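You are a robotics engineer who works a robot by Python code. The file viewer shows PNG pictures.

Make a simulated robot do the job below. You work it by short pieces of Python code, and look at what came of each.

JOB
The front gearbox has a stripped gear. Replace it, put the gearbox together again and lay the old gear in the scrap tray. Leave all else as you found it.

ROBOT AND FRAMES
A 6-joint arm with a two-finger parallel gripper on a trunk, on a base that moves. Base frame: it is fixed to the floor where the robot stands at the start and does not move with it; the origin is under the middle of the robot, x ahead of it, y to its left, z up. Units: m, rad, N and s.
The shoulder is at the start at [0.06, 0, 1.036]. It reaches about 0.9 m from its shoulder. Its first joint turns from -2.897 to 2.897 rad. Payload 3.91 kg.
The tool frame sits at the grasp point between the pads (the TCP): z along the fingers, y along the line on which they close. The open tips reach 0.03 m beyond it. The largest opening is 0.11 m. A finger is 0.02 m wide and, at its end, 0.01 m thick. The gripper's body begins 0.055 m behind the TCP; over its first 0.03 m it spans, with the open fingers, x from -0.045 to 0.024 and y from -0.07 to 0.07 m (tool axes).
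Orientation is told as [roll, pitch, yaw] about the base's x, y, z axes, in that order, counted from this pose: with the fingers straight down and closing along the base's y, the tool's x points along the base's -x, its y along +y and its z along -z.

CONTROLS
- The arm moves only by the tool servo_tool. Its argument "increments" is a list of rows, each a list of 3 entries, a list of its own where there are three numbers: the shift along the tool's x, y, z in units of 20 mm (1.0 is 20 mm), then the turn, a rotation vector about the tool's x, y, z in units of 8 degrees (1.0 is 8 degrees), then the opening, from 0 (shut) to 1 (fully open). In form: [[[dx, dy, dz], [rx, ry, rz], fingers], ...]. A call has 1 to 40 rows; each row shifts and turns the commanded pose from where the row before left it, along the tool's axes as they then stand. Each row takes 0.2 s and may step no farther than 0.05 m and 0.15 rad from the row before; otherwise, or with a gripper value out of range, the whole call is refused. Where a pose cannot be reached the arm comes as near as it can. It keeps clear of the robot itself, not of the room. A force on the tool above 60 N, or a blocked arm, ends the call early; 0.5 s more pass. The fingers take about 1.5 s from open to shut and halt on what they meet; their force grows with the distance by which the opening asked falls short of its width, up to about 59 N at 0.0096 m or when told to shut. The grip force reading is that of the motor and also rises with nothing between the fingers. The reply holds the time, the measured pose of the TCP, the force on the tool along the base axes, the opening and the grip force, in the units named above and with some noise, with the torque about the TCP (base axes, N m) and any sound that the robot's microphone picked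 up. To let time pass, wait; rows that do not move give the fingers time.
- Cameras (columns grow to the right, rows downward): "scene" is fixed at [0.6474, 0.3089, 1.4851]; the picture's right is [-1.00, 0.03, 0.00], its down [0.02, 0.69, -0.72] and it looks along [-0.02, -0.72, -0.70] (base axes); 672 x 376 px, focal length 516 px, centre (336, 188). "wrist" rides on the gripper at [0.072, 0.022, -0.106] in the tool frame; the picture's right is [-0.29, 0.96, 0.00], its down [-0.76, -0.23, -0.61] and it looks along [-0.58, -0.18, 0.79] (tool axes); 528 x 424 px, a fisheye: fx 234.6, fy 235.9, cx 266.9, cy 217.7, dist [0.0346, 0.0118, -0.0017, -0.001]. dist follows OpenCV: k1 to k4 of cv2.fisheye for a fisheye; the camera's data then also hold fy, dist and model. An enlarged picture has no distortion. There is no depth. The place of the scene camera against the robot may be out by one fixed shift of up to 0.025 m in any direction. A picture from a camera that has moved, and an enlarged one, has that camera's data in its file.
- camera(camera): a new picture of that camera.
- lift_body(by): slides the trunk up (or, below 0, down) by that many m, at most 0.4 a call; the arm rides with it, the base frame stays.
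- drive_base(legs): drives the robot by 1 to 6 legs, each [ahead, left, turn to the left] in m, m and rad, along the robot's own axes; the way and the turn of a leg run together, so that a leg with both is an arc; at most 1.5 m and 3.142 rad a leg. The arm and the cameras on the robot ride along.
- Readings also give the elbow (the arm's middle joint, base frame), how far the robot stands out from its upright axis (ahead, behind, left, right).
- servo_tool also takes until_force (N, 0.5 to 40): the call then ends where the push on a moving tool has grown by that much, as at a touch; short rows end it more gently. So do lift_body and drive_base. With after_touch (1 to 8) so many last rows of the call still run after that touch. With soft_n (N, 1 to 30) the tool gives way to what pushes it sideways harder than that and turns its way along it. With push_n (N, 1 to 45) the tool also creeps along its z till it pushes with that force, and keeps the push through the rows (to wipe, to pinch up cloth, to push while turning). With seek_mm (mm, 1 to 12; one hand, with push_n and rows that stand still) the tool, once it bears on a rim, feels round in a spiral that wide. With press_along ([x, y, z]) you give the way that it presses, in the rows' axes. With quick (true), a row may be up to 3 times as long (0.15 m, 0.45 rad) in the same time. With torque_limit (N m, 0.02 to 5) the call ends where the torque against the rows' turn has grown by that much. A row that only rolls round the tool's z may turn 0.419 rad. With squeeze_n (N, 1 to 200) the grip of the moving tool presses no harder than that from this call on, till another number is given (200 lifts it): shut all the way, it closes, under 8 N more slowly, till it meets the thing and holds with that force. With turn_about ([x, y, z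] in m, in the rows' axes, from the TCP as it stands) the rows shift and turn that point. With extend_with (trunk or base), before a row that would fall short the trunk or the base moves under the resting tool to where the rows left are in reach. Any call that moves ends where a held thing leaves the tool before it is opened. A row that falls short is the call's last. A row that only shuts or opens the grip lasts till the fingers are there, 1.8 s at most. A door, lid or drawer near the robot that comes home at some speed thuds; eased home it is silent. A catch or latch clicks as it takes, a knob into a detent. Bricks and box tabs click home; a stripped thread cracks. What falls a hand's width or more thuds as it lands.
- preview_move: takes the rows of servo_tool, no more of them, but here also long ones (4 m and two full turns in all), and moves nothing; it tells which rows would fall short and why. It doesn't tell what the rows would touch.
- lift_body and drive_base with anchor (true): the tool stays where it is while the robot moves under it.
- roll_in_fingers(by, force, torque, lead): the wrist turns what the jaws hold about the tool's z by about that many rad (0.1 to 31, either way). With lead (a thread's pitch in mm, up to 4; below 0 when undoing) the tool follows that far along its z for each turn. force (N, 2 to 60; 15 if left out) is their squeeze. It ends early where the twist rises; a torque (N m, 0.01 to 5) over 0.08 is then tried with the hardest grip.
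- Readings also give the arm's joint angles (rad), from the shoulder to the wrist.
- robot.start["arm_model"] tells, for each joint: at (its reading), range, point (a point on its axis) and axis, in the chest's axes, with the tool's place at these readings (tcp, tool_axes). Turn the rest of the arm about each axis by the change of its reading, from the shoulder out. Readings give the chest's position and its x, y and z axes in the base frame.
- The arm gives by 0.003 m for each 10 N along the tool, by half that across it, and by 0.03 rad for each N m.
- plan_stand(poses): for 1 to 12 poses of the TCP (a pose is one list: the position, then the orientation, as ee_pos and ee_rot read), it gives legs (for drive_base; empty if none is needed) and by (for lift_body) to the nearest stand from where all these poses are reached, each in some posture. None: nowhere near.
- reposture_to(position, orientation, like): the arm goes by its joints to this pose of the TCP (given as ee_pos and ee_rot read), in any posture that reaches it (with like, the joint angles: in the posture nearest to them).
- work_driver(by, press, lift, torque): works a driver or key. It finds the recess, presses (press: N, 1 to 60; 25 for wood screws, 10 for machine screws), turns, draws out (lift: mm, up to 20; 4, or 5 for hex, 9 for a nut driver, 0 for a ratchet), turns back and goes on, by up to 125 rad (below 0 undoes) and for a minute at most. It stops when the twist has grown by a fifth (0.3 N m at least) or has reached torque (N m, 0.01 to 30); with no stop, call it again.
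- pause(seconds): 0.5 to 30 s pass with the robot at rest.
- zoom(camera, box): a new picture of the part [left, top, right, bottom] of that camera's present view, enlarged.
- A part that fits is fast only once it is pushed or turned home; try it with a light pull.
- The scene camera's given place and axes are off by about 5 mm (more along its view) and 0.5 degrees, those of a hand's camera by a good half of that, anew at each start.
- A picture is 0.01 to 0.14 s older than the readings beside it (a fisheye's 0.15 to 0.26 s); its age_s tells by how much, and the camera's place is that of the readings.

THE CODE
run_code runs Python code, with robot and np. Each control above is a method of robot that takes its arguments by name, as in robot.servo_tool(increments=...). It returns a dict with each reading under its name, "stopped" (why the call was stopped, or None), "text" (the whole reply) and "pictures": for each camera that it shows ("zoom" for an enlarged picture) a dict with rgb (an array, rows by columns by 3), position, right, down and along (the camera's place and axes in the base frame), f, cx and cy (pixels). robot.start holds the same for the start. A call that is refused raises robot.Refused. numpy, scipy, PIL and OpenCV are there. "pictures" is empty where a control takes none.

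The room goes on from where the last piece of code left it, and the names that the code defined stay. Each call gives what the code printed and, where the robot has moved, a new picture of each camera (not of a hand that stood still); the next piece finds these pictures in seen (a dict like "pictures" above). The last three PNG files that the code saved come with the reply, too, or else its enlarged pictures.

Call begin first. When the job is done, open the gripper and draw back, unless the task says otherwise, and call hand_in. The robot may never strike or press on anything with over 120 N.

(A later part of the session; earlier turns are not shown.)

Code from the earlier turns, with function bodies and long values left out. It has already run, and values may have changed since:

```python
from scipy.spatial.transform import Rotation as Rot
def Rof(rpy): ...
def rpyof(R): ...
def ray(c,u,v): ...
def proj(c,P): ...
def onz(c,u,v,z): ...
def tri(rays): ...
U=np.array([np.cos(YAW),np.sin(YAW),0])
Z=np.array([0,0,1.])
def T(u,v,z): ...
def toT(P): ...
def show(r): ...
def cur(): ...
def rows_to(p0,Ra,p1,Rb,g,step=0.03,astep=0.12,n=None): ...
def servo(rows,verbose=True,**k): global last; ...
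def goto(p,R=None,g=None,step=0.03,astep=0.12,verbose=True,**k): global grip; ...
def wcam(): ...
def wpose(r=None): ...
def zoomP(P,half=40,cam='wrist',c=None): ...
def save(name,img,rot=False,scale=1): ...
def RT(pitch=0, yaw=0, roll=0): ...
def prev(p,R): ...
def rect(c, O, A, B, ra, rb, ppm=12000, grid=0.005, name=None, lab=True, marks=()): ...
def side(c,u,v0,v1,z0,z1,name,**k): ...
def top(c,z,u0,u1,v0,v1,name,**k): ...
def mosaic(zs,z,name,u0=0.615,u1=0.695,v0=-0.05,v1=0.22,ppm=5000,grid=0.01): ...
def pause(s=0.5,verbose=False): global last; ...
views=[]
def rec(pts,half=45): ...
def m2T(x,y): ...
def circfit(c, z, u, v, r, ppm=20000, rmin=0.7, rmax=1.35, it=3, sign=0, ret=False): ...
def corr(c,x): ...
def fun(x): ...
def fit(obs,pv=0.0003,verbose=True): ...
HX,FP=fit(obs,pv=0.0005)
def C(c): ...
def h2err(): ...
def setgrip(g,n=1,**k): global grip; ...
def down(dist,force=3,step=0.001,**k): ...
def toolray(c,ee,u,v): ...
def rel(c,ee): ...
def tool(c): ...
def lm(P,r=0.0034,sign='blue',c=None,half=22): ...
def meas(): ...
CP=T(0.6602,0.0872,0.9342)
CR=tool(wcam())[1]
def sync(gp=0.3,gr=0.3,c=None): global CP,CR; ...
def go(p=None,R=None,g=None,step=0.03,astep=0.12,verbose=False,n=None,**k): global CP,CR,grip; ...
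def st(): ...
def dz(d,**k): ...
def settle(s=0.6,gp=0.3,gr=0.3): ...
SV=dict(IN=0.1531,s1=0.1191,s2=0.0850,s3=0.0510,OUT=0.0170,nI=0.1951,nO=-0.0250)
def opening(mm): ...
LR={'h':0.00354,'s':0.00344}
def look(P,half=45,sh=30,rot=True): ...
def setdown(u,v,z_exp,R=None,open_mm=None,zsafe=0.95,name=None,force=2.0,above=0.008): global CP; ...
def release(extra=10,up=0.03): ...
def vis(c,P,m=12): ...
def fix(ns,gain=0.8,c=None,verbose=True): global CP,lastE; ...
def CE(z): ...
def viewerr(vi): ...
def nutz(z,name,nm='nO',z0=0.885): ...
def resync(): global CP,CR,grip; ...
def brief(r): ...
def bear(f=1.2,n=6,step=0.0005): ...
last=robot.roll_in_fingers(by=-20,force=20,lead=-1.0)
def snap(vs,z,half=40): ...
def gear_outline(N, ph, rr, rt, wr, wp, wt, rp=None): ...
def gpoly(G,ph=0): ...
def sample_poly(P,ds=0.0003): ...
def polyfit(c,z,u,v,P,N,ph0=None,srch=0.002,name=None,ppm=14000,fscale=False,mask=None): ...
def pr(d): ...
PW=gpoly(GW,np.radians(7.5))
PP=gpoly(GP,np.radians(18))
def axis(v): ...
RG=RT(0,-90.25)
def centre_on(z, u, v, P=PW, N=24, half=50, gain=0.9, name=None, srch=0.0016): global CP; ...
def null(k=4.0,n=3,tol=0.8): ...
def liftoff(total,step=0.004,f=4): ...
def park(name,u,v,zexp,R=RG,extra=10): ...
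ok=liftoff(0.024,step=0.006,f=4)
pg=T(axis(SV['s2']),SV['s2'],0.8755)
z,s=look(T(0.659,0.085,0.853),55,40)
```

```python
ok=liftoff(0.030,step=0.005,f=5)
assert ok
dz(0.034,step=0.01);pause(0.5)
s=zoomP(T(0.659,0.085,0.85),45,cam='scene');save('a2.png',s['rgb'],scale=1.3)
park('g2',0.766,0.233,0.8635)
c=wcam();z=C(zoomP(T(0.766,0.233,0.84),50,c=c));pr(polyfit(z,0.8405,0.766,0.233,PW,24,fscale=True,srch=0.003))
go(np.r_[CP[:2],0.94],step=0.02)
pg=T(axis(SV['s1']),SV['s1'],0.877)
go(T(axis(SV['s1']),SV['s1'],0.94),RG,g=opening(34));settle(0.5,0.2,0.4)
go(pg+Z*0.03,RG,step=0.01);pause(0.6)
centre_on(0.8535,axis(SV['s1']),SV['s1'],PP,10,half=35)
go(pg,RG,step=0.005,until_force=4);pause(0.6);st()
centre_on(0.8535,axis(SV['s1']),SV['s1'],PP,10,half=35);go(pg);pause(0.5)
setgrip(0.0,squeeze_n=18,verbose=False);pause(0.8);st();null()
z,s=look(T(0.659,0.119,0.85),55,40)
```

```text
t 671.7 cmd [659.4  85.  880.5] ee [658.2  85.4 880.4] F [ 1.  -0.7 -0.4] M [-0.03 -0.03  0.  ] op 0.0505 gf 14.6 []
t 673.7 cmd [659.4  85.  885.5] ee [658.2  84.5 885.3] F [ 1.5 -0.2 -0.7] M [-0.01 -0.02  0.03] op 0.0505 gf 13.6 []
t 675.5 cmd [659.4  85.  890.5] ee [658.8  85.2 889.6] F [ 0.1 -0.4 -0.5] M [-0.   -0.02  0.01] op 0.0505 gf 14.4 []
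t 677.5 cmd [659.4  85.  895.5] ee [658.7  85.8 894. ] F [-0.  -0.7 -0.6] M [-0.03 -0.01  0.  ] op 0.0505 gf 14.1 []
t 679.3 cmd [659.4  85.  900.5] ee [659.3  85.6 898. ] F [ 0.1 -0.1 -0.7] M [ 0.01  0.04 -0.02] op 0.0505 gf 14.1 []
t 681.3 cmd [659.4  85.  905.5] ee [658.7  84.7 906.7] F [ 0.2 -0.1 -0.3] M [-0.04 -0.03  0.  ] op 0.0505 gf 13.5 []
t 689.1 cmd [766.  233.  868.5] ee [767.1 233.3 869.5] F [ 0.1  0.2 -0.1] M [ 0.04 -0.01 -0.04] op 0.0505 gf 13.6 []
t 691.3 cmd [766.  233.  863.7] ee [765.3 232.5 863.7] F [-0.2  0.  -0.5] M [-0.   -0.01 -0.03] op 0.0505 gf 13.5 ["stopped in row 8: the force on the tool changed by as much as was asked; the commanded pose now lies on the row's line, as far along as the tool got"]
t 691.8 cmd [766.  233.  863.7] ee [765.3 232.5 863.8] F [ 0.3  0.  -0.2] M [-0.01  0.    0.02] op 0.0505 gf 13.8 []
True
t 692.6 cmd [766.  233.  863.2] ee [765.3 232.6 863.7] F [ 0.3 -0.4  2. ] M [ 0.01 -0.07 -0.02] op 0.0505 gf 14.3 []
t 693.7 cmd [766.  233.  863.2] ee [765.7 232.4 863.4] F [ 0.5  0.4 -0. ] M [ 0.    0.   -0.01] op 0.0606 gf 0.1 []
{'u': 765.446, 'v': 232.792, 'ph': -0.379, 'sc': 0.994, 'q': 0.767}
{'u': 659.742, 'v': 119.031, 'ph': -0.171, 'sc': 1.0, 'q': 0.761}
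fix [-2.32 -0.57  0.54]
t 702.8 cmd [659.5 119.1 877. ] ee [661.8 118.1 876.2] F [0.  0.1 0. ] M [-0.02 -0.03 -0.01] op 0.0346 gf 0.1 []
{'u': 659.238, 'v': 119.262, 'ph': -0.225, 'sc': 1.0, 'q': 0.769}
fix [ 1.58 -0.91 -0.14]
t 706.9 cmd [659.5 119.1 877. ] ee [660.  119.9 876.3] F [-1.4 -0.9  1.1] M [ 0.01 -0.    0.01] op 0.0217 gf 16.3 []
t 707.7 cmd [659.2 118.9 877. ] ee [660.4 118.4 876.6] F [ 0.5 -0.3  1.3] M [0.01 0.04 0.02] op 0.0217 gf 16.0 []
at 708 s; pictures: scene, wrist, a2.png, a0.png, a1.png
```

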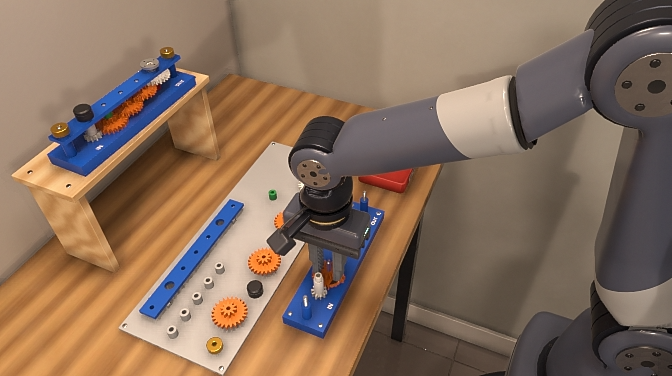

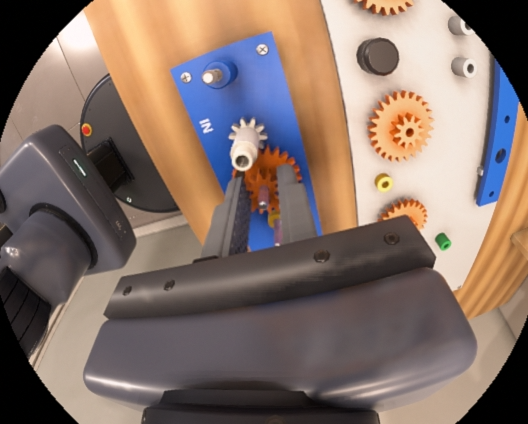

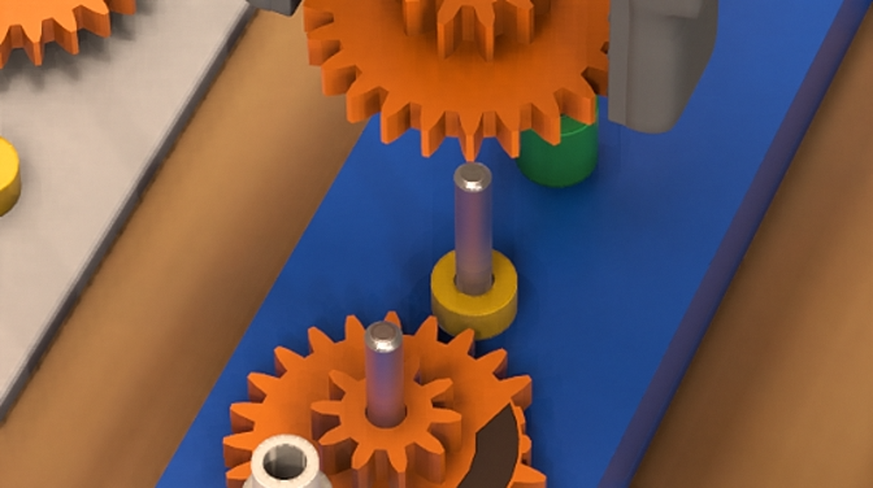

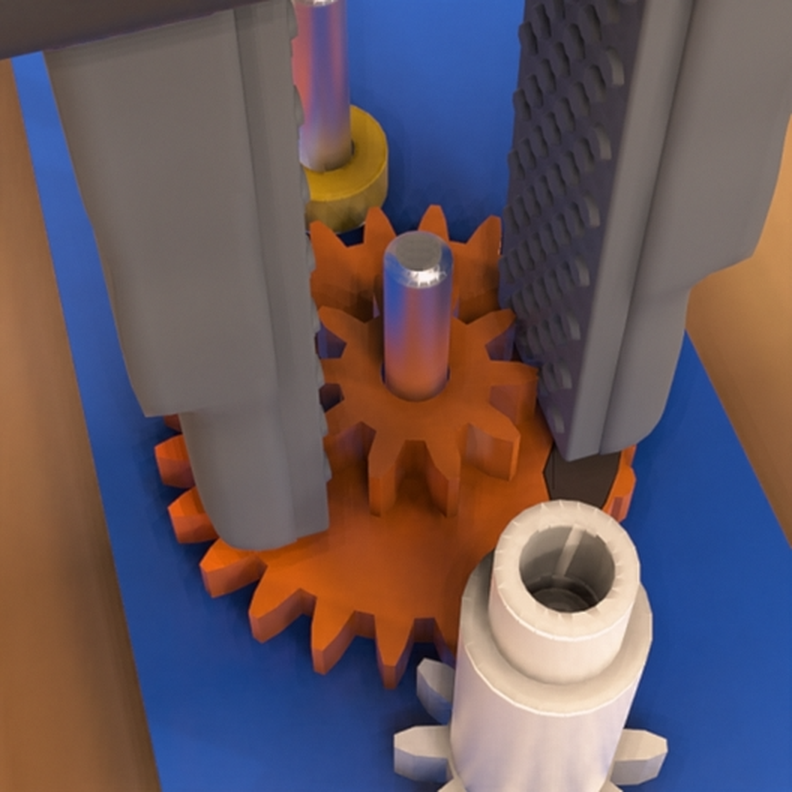

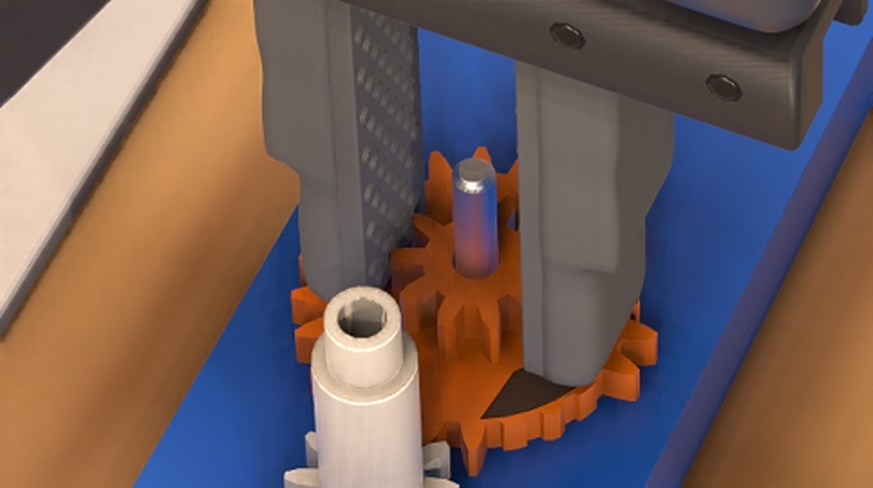

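```python
ok=liftoff(0.036,step=0.006,f=5)
assert ok
dz(0.032,step=0.01);pause(0.5)
s=zoomP(T(0.659,0.119,0.85),50,cam='scene');save('a2.png',s['rgb'],scale=1.3)
go(T(0.655,-0.10,0.95),RG);go(T(0.655,-0.16,0.95),RG);c=settle(0.6,0.4,0.3);st()
top(C(c),0.85,0.58,0.74,-0.24,-0.07,'a0.png',ppm=4500,grid=0.01);
vw=views[-1]['full'];top(C(vw),0.85,0.58,0.74,-0.24,-0.07,'a1.png',ppm=4500,grid=0.01);
```

```text
t 709.8 cmd [659.2 118.9 883. ] ee [659.  119.7 881.7] F [ 1.1  0.2 -0.9] M [-0.03 -0.04  0.  ] op 0.0217 gf 16.3 []
t 712.1 cmd [659.2 118.9 889. ] ee [658.6 119.5 889.4] F [ 1.4 -0.1 -0.8] M [ 0.02 -0.08 -0.01] op 0.0217 gf 15.9 []
t 714.3 cmd [659.2 118.9 895. ] ee [659.3 119.6 894.7] F [ 1.1  0.1 -0.3] M [0.   0.   0.01] op 0.0217 gf 15.9 []
t 716.5 cmd [659.2 118.9 901. ] ee [659.6 119.2 901.3] F [ 0.1 -0.5 -0.1] M [-0.02  0.02  0.  ] op 0.0217 gf 15.3 []
t 718.7 cmd [659.2 118.9 907. ] ee [659.1 119.2 908.2] F [ 0.3  0.2 -0.9] M [-0.   -0.04  0.01] op 0.0217 gf 15.5 []
t 721.0 cmd [659.2 118.9 913. ] ee [659.6 120.2 913.1] F [-0.  -0.1 -0.2] M [ 0.   -0.03 -0.02] op 0.0217 gf 15.9 []
t 726.3 cmd [ 654.8 -160.   950.1] ee [ 653.5 -160.4  950.3] F [-0.3  0.3 -0.5] M [ 0.01  0.   -0.04] op 0.0217 gf 15.7 []
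at 726 s; pictures: scene, wrist, a2.png, a0.png, a1.png
```

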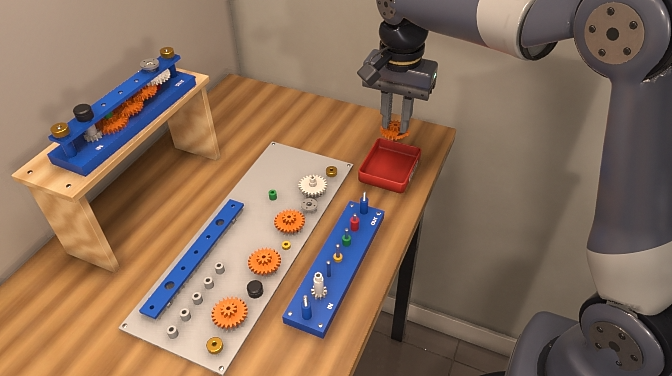

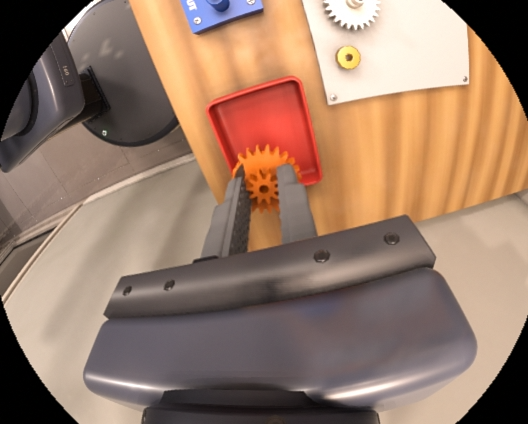

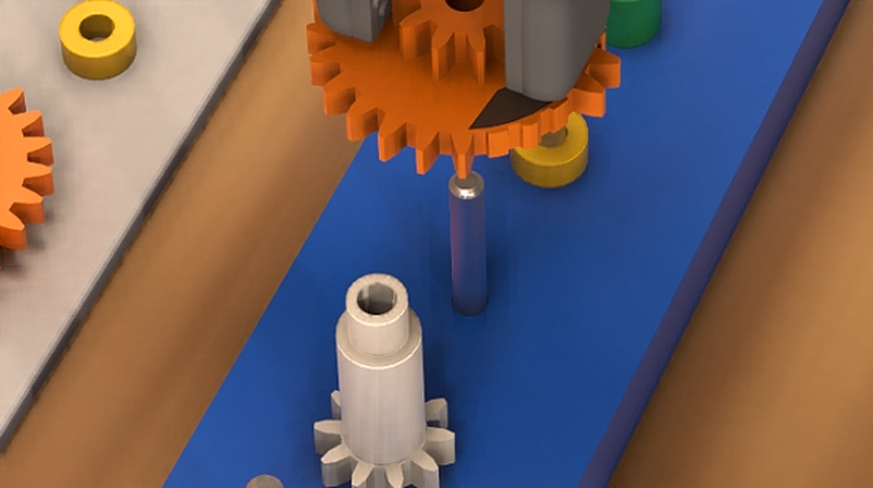

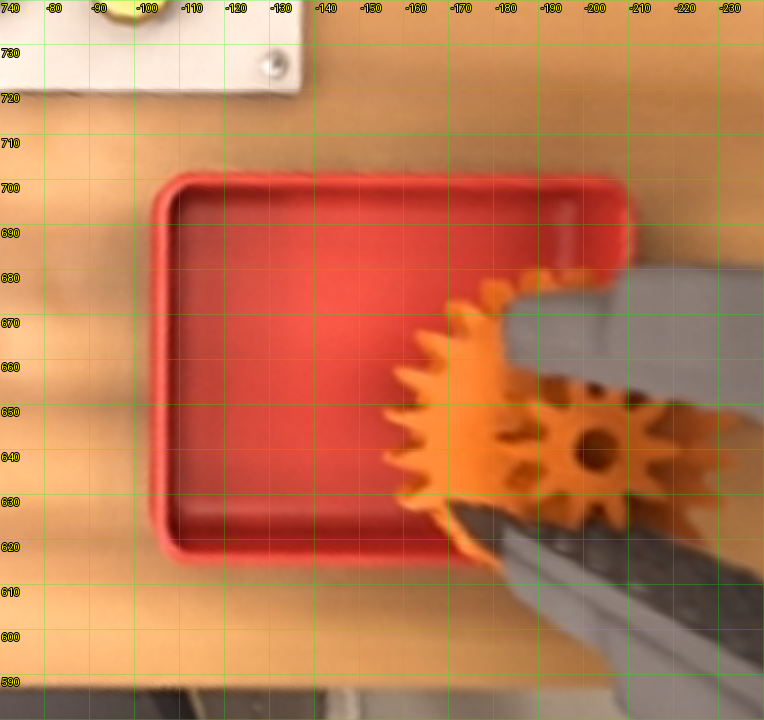

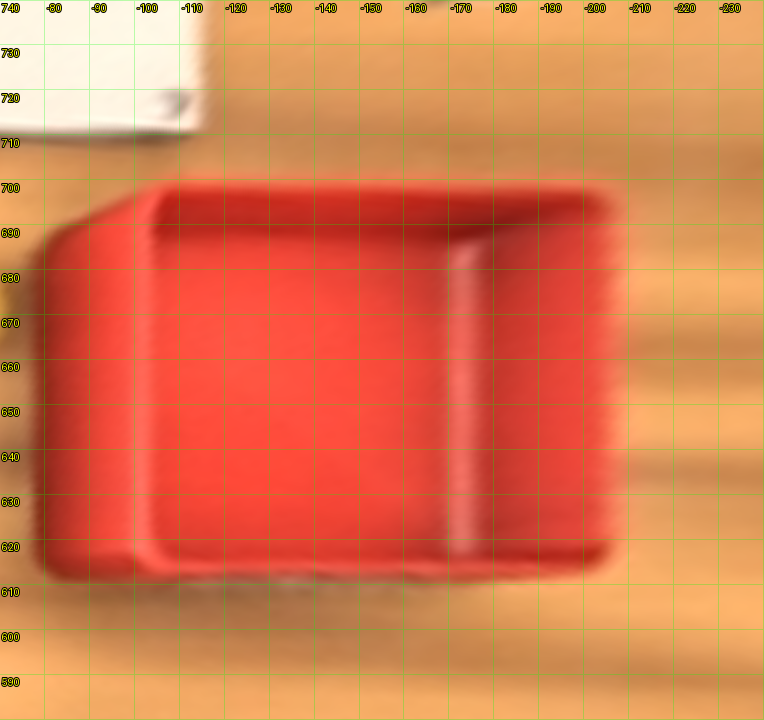

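```python
park('old',0.658,-0.158,0.866,extra=8)
z=zoomP(T(0.658,-0.158,0.832),60);save('a0.png',z['rgb'],rot=True,scale=1.3)
go(np.r_[CP[:2],0.95],step=0.02)
go(T(0.764,0.131,0.95),RG,g=opening(64));go(T(0.764,0.131,0.895),RG,step=0.015);c=settle(0.6,0.4,0.4)
z=C(zoomP(T(0.764,0.131,0.84),50,c=c));fs=polyfit(z,0.8405,0.764,0.131,PW,24,name='a1.png',fscale=True,srch=0.004);pr(fs)
fp=polyfit(z,0.8485,fs['u'],fs['v'],PP,10,name='a2.png',fscale=True,ppm=20000);pr(fp)
```

```text
t 730.4 cmd [ 658. -158.  871.] ee [ 659.2 -158.6  872.1] F [ 0.6 -0.2 -0.1] M [0.   0.01 0.03] op 0.0217 gf 15.9 []
t 733.9 cmd [ 658. -158.  862.] ee [ 659.8 -157.7  862.6] F [-0.  -0.4  0.1] M [-0.   -0.02  0.  ] op 0.0217 gf 15.9 []
True
t 736.4 cmd [ 658.  -158.   860.5] ee [ 660.2 -157.9  862.6] F [-0.9 -0.   3.9] M [0.03 0.   0.  ] op 0.0217 gf 15.9 []
t 737.8 cmd [ 658.  -158.   860.5] ee [ 658.6 -158.1  860. ] F [-0.1 -0.1 -0.3] M [ 0.   -0.01  0.01] op 0.0299 gf 0.1 []
{'u': 763.728, 'v': 132.591, 'ph': -1.596, 'sc': 0.994, 'q': 0.78}
{'u': 763.741, 'v': 132.656, 'ph': -16.55, 'sc': 0.997, 'q': 0.821}
at 745 s; pictures: scene, wrist, a0.png, a1.png, a2.png
```

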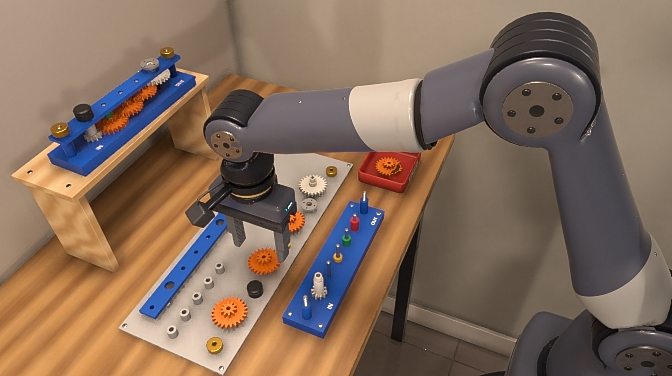

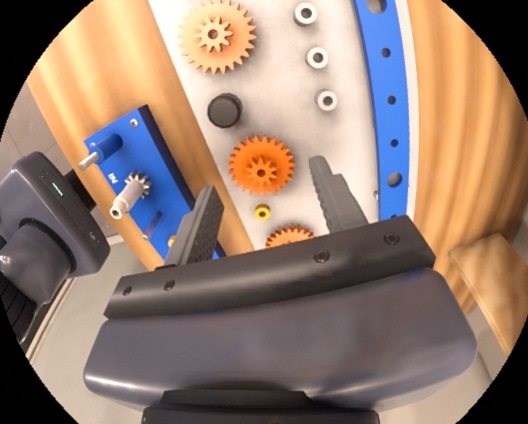

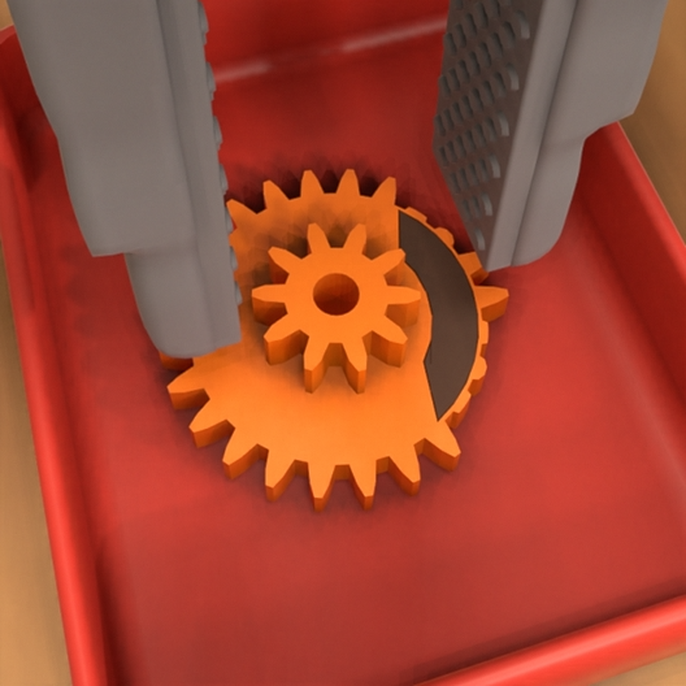

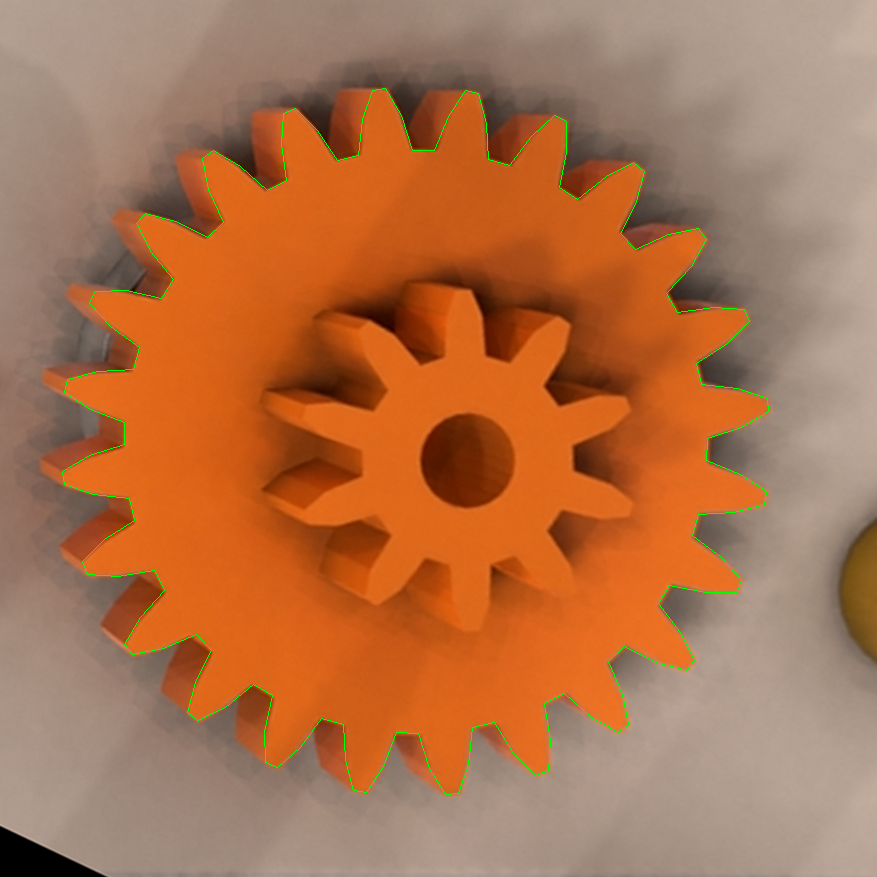

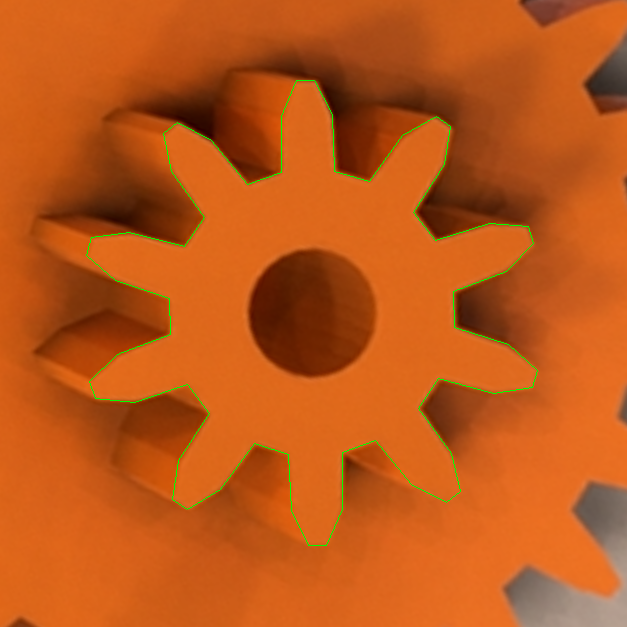

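```python
def astool(z,p=None,R=None):
    # the corrected camera, placed as if the hand stood exactly at (p,R)
    p=CP if p is None else p; R=CR if R is None else R
    p0,Ra=tool(z); D=R@Ra.T; d=C(z)
    d['position']=p+D@(d['position']-p0)
    for k in ('right','down','along'): d[k]=D@d[k]
    return d
def inhand(depth,P,N,half=50,name=None,fscale=True,ph0=0.0,srch=0.002,ppm=14000):
    c=wcam();p0,Ra=tool(c);z=zoomP(p0+Ra[:,2]*depth,half,c=c)
    pn=T(0.66,0.1,0.9);Rn=RT(0,-90)
    d=astool(z,pn,Rn)
    f=polyfit(d,0.9-depth,0.66,0.1,P,N,ph0=ph0,name=name,fscale=fscale,srch=srch,ppm=ppm)
    o=d['position'];Q=o+(T(f['u'],f['v'],0.9-depth)-o)/f['sc']
    q=Rn.T@(Q-pn)
    print('in hand (tool mm)',np.round(q*1000,2),'phase',round(f['ph'],2),'q',round(f['q'],2))
    return q,f['ph']
def pick_wheel(u,v,ztop,ph,ztcp,squeeze=20):
    R=RT(0,-90+ph)
    go(T(u,v,ztcp+0.02),R,g=opening(62),step=0.01);pause(0.6)
    c=wcam();sync(0.0,0.4,c)
    centre_on(ztop,u,v,srch=0.0024)
    go(T(u,v,ztcp),R,step=0.005,until_force=4);pause(0.6);st()
    f=centre_on(ztop,u,v);go(T(u,v,ztcp),R);pause(0.5)
    setgrip(0.0,squeeze_n=squeeze,verbose=False);pause(0.8);st()
pick_wheel(0.7637,0.1326,0.840,-16.55,0.8652)
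dz(0.004,step=0.002,until_force=4);dz(0.03,step=0.01);pause(0.6);st()
qw,phw=inhand(0.0252,PW,24,name='a0.png')
qp,php=inhand(0.0172,PP,10,name='a1.png',half=30,ppm=20000)
```

```text
{'u': 763.905, 'v': 132.326, 'ph': -1.503, 'sc': 1.0, 'q': 0.723}
fix [ 0.61 -0.43 -0.39]
t 749.3 cmd [763.7 132.6 865.2] ee [763.4 132.3 867.3] F [-0.2 -0.2  0.1] M [-0.01  0.02 -0.01] op 0.0629 gf 0.1 []
{'u': 764.181, 'v': 131.828, 'ph': -1.601, 'sc': 1.0, 'q': 0.788}
fix [-0.45  0.71  0.78]
t 752.3 cmd [763.7 132.6 865.2] ee [762.6 131.9 865.3] F [ 0.1  0.2 -0.2] M [-0.04  0.01 -0.02] op 0.0505 gf 16.5 []
t 755.0 cmd [763.7 132.6 899.2] ee [762.7 131.7 899.8] F [ 0.  -0.1 -0.3] M [-0.02  0.02  0.  ] op 0.0505 gf 15.9 []
in hand (tool mm) [ 0.16  0.07 25.62] phase 0.07 q 0.79
in hand (tool mm) [ 0.38  0.12 17.3 ] phase 0.11 q 0.83
at 755 s; pictures: scene, wrist, a0.png, a1.png
```

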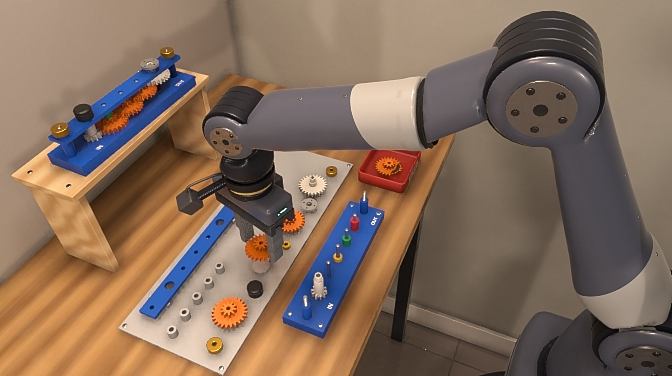

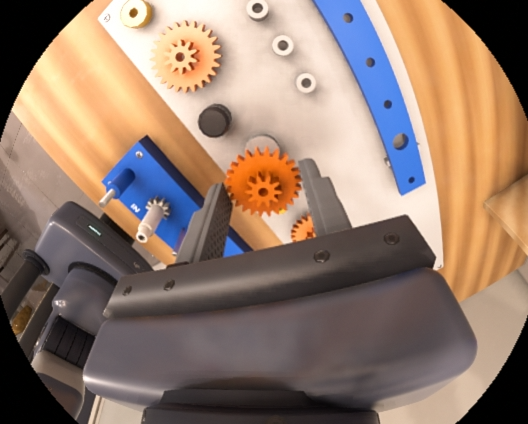

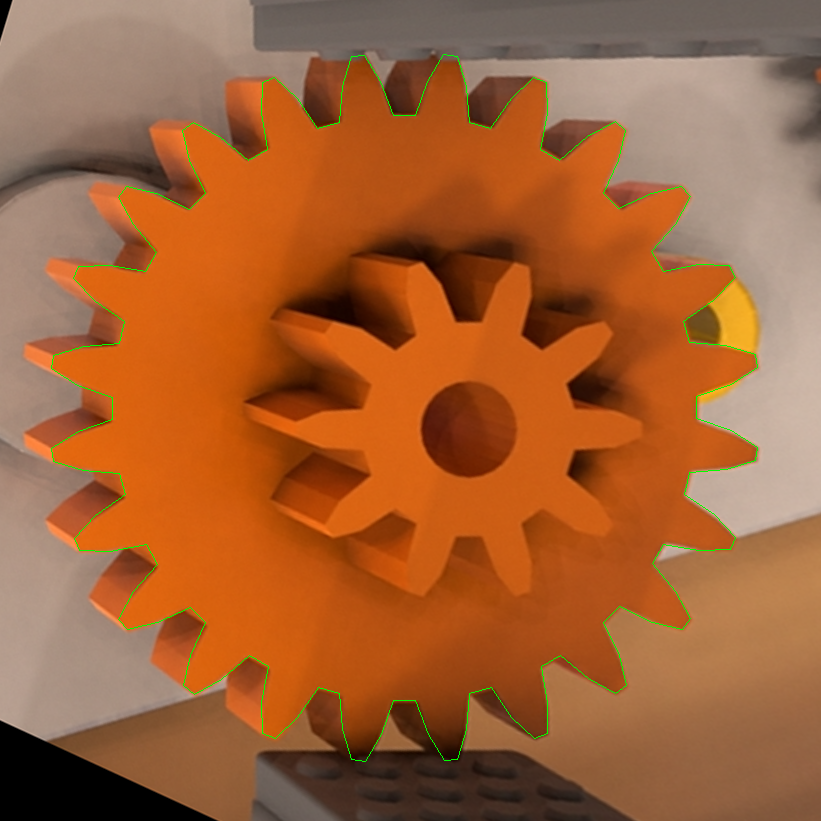

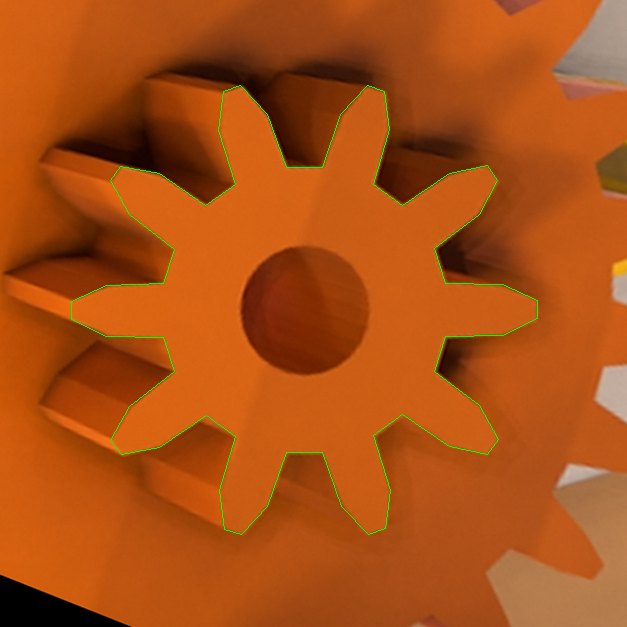

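```python
ZS=0.8732
def lms(spec,c=None,verbose=True):
    # spec: list of landmark names; returns mean error (apparent - nominal) in table axes
    global lastE
    if c is None: c=wcam()
    es=[];s=''
    for n in spec:
        if n in ('sSW','sNW','sSE','sNE','h1','h2','h3'):
            if not vis(c,FP[n]): continue
            e,rr,res=lm(FP[n],LR[n[0]],c=c);ok=res<0.0001 and abs(rr-LR[n[0]])<0.0002
        elif n[0] in 'PW':
            k=n[1:];z={'PIN':0.8463,'Ps1':0.8535,'Ps2':0.8605,'Ps3':0.8675,'Ws1':0.8455,'Ws2':0.8525,'Ws3':0.8595,'WOUT':0.8665}[n]
            P=T(axis(SV[k]),SV[k],z)
            if not vis(c,P,5): continue
            f=polyfit(C(zoomP(P,30 if n[0]=='P' else 50,c=c)),z,axis(SV[k]),SV[k],PP if n[0]=='P' else PW,10 if n[0]=='P' else 24,srch=0.0016)
            e=np.array([f['u']-axis(SV[k]),f['v']-SV[k],0]);ok=f['q']>0.4;s+=f" [ph {f['ph']:.2f} q {f['q']:.2f}]"
        elif n[0]=='B':   # bore in the top of a hub
            k=n[1:];P=T(axis(SV[k]),SV[k],0.8835)
            if not vis(c,P): continue
            e,rr,res=lm(P,0.0032,sign=1,c=c);ok=res<0.00008 and abs(rr-0.0032)<0.0002;s+=f' [r {rr*1000:.2f}]'
        else:   # flat top of a shaft or stud
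            k=n[1:];P=T(axis(SV[k]),SV[k],0.8865 if k[0]=='n' else ZS)
            if not vis(c,P): continue
            zz=C(zoomP(P,15,c=c));p=toT(P);th=np.linspace(0,2*np.pi,48,endpoint=False)
            f=polyfit(zz,p[2],p[0],p[1],0.002*np.c_[np.cos(th),np.sin(th)],0,srch=0.0016,ppm=25000)
            e=np.array([f['u']-p[0],f['v']-p[1],0]);ok=f['q']>0.6;s+=f" [q {f['q']:.2f}]"
        s+=f' {n}{np.round(e[:2]*1000,2)}'+(';' if ok else 'X;')
        if ok: es.append(e)
    lastE=np.mean(es,0) if es else np.zeros(3)
    if verbose: print(s)
    return lastE,c
def align(target_uv,q,z,R,spec,tol=0.00035,n=4):
    # brings the held point q (tool axes) over target_uv at TCP height z
    global CP
    for i in range(n+1):
        pause(0.6);e,c=lms(spec);p,Rr=tool(c)
        held=toT(p+Rr@q)-e;d=np.r_[np.array(target_uv)-held[:2],0]
        dr=toT(Rot.from_matrix(Rr@R.T).as_rotvec())
        print('  off by',np.round(-d[:2]*1000,2),'z',round(p[2]*1000,1),'rot',np.round(np.degrees(dr),2))
        if np.linalg.norm(d)<tol or i==n: break
        go(np.r_[(CP+0.8*T(*d))[:2],z],R)
    return c
go(np.r_[CP[:2],0.945],step=0.02)
tu=(axis(SV['s1']),SV['s1']);RI=RT(0,-90.3)
go(T(*tu,0.945),RI);settle(0.5,0.3,0.5);go(T(*tu,0.925),RI,step=0.01);settle(0.5,0.3,0.5)
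align(tu,qw,0.925,RI,['PIN','BIN','tnI'],tol=0.0006,n=1)
go(np.r_[CP[:2],0.908],RI,step=0.004,until_force=3)
c=align(tu,qw,0.908,RI,['PIN','BIN','tnI'])
z,s=look(T(0.659,0.125,0.87),55,40)
```

```text
[ph -0.00 q 0.71] PIN[-1.11  1.71]; [r 4.25] BIN[-0.56  0.85]X; [q 0.98] tnI[-1.23  1.22];
  off by [-0.34  0.5 ] z 925.6 rot [-0.1   0.18 -0.11]
 [ph -0.05 q 0.70] PIN[-0.61 -0.43]; [r 3.22] BIN[-0.57 -0.26]; [q 0.99] tnI[-0.76 -0.68];
  off by [0.08 0.05] z 926.6 rot [ 0.02 -0.3  -0.19]
 [ph 0.24 q 0.70] PIN[0.05 0.1 ]; [r 3.18] BIN[0.18 0.36]; [q 0.98] tnI[-0.14 -0.52];
  off by [ 0.05 -0.81] z 907.5 rot [ 0.06 -0.31 -0.03]
 [ph 0.24 q 0.70] PIN[0.07 0.08]; [r 3.19] BIN[0.2  0.33]; [q 0.98] tnI[-0.12 -0.53];
  off by [ 0.04 -0.79] z 907.6 rot [ 0.06 -0.31 -0.03]
 [ph -0.20 q 0.68] PIN[-0.59  0.43]; [r 3.18] BIN[-0.34  0.65]; [q 0.97] tnI[-0.56 -0.37];
  off by [-0.48  0.51] z 907.0 rot [ 0.11 -0.26 -0.19]
 [ph -0.21 q 0.68] PIN[-0.6   0.47]; [r 3.17] BIN[-0.35  0.69]; [q 0.97] tnI[-0.56 -0.36];
  off by [-0.48  0.48] z 906.9 rot [ 0.11 -0.26 -0.19]
 [ph 0.11 q 0.69] PIN[0.75 1.85]; [r 3.15] BIN[-0.45  0.43]X; [q 0.98] tnI[0.6 1.2];
  off by [0.52 0.3 ] z 907.9 rot [ 0.09 -0.31 -0.14]
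at 767 s; pictures: scene, wrist, a0.png, a1.png
```

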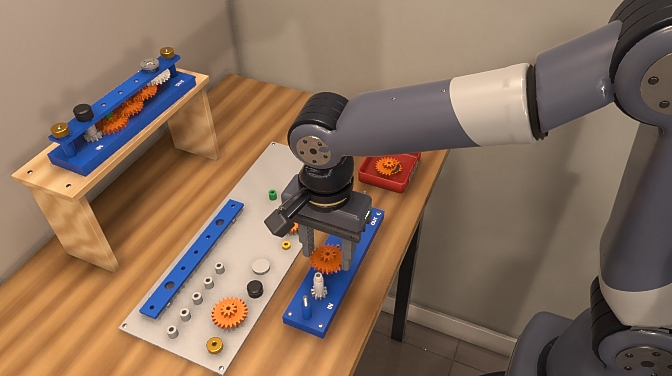

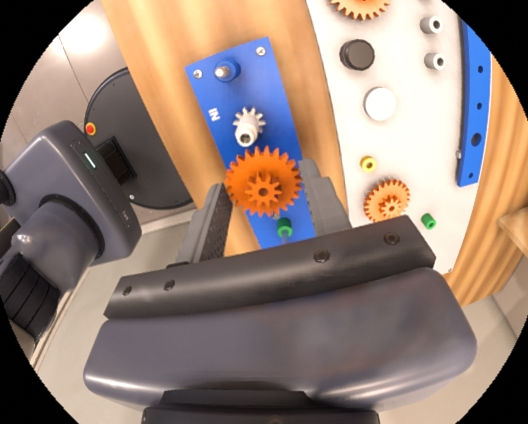

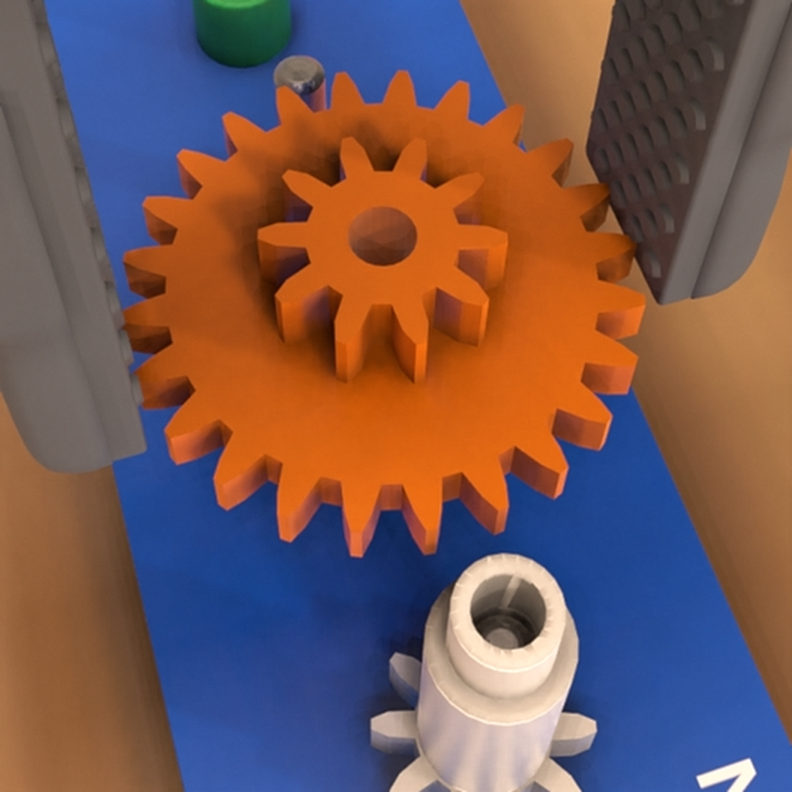

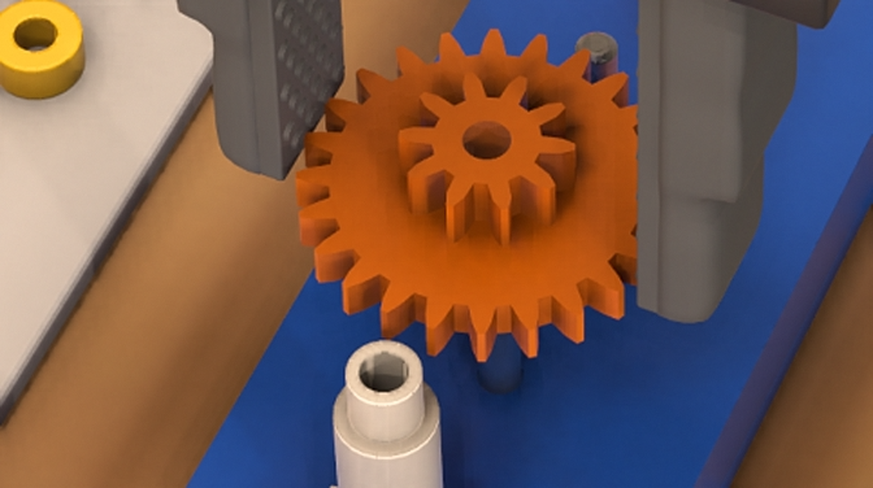

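```python
SV['nI']=0.19415;SV['nO']=-0.02405
def slide(ztarget,seg=0.004,f=4.0,k=6.0):
    # lowers along a shaft, easing side loads between segments
    while CP[2]>ztarget+1e-5:
        d=min(seg,CP[2]-ztarget);r=dz(-d,step=0.001,until_force=f);pause(0.5);st()
        F=np.array(last['mean force']);
        if r['stopped'] or F[2]>f: return False
        F[2]=0
        if np.linalg.norm(F)>1.0: go(CP+F/k/1000);pause(0.5)
    return True
go(CP-U*0.0002)
ok=slide(0.896);print(ok)
z,s=look(T(0.659,0.125,0.865),55,40)
```

```text
t 768.9 cmd [659.9 119.7 904. ] ee [660.8 118.5 905.4] F [-0.4 -0.1  0.3] M [ 0.01  0.04 -0.01] op 0.0505 gf 16.1 []
t 770.5 cmd [659.9 119.7 904. ] ee [660.2 117.1 904.3] F [-0.   0.8  0.3] M [0.02 0.03 0.  ] op 0.0505 gf 16.3 ["stopped in row 5: the force on the tool changed by as much as was asked; the commanded pose now lies on the row's line, as far along as the tool got"]
t 771.0 cmd [659.9 119.7 904. ] ee [660.2 117.1 904.3] F [-1.2  1.2 -0.5] M [0.04 0.03 0.01] op 0.0505 gf 15.9 []
False
at 771 s; pictures: scene, wrist, a0.png, a1.png
```

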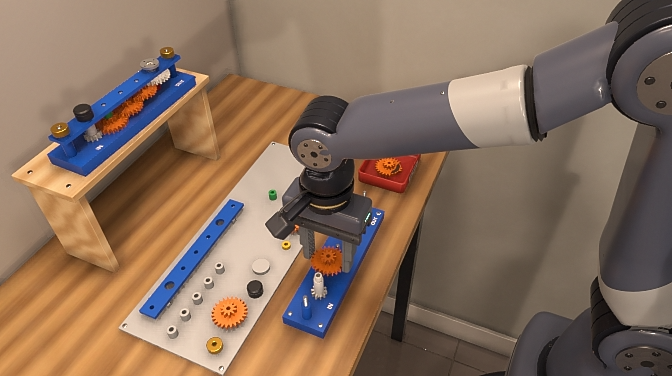

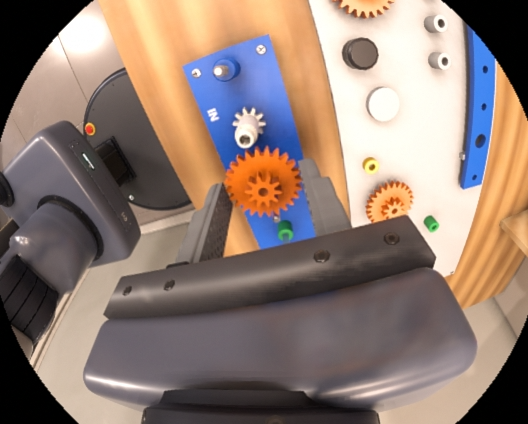

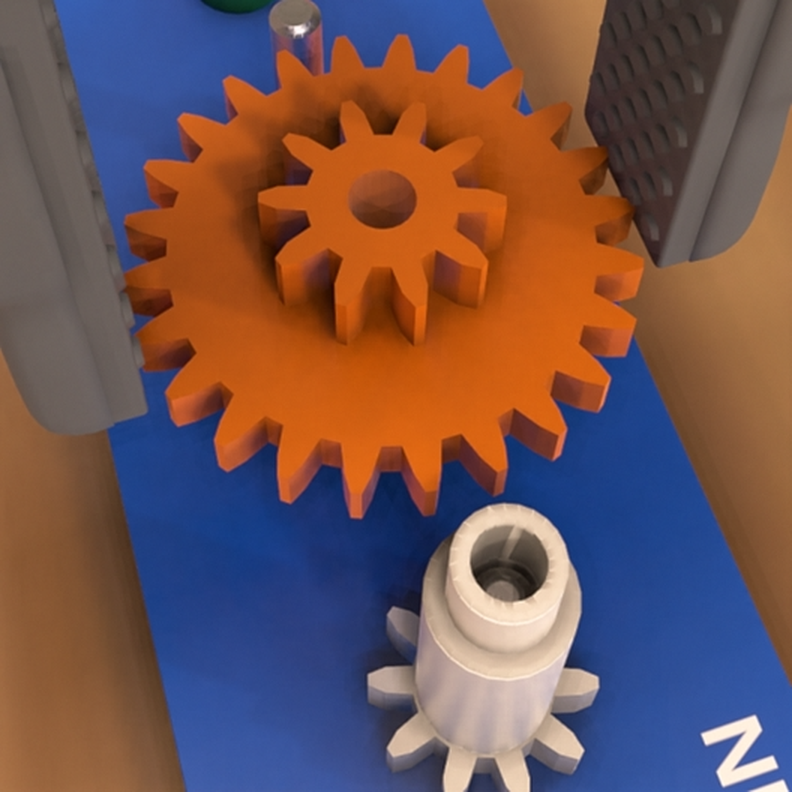

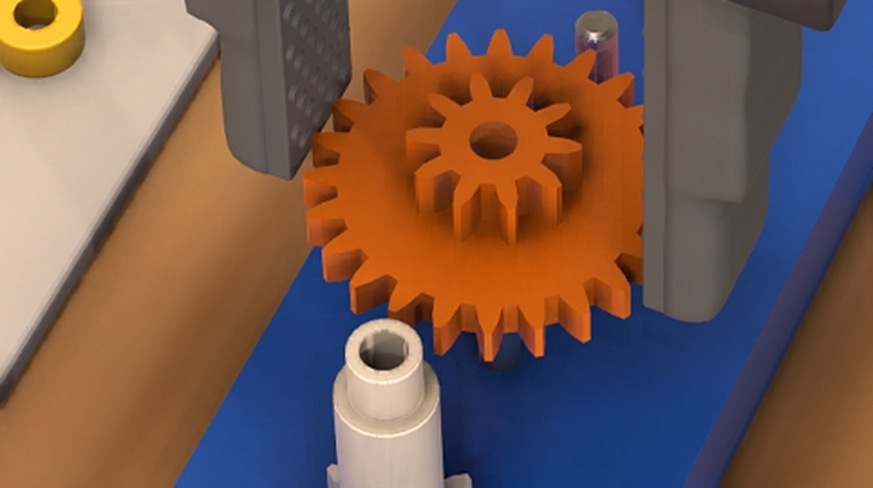

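```python
qw2,_=inhand(0.0256,PW,24)
qp2,_=inhand(0.0173,PP,10,half=30,ppm=20000)
c=align(tu,qw2,CP[2],RI,['PIN','BIN','tnI','ts2'],n=0);st()
```

```text
in hand (tool mm) [ 0.23  0.09 25.42] phase 0.05 q 0.83
in hand (tool mm) [ 0.41  0.14 17.22] phase 0.1 q 0.8
 [ph 0.08 q 0.66] PIN[ 0.15 -0.42]; [r 3.25] BIN[ 0.13 -0.43]; [q 0.99] tnI[-0.14 -0.14]; [q 0.38] ts2[-0.99 -1.05]X;
  off by [ 0.45 -0.34] z 905.3 rot [ 0.17 -0.29 -0.13]
t 771.6 cmd [659.9 119.7 904. ] ee [660.2 117.1 904.4] F [-0.9  1.5 -0.9] M [ 0.04 -0.01  0.01] op 0.0505 gf 16.3 []
at 772 s; pictures: scene, wrist, 1168_zoom.png, 1169_zoom.png, 1170_zoom.png
```

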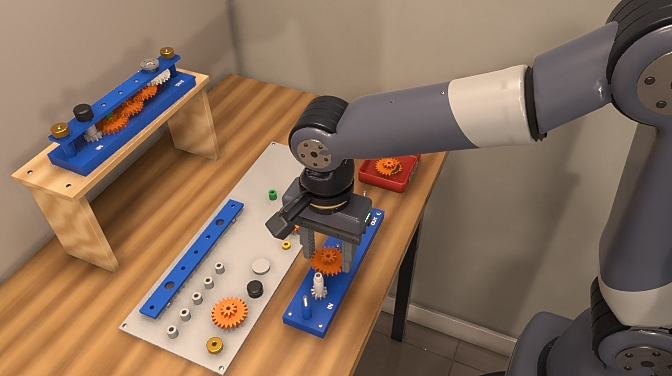

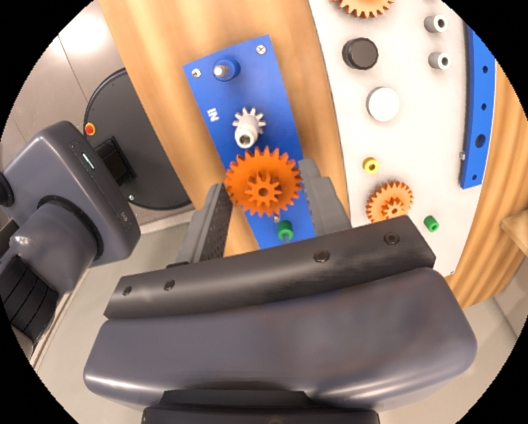

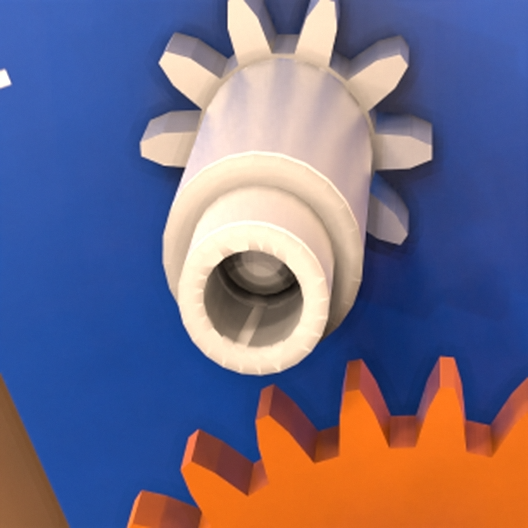

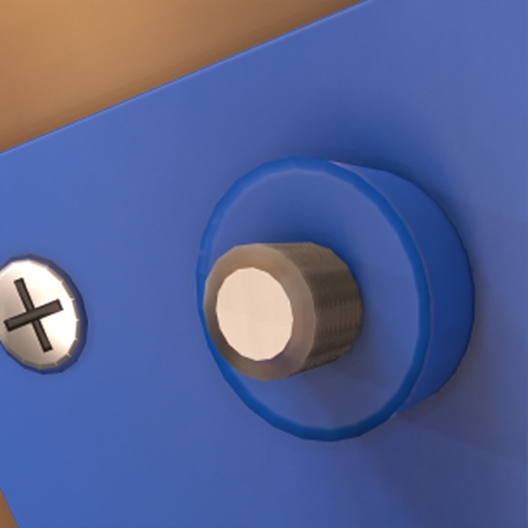

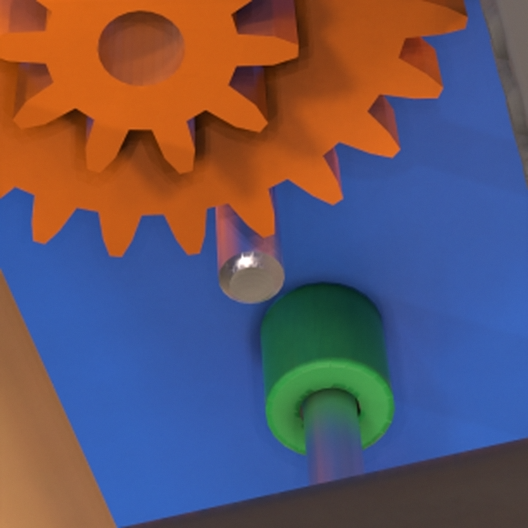

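```python
go(CP+T(-0.0004,0.0004,0));pause(0.5);st()
ok=slide(0.896,seg=0.003,f=5);print(ok)
z,s=look(T(0.659,0.125,0.865),55,40)
```

```text
t 772.3 cmd [659.5 120.1 904. ] ee [660.4 117.5 904.1] F [-0.9  0.9 -0.3] M [0.01 0.03 0.01] op 0.0505 gf 15.8 []
t 774.0 cmd [659.5 120.1 901. ] ee [660.5 117.9 900.9] F [-1.2  0.1 -0.6] M [ 0.01  0.04 -0.01] op 0.0505 gf 16.2 []
t 776.5 cmd [659.3 120.2 898. ] ee [659.5 117.9 896.4] F [0.9 0.1 0.4] M [-0.02 -0.04  0.03] op 0.0505 gf 16.4 []
t 778.1 cmd [659.3 120.2 896. ] ee [658.5 118.1 895.6] F [ 0.9 -0.1 -0.6] M [-0.01 -0.02  0.01] op 0.0505 gf 16.1 []
True
at 778 s; pictures: scene, wrist, a0.png, a1.png
```

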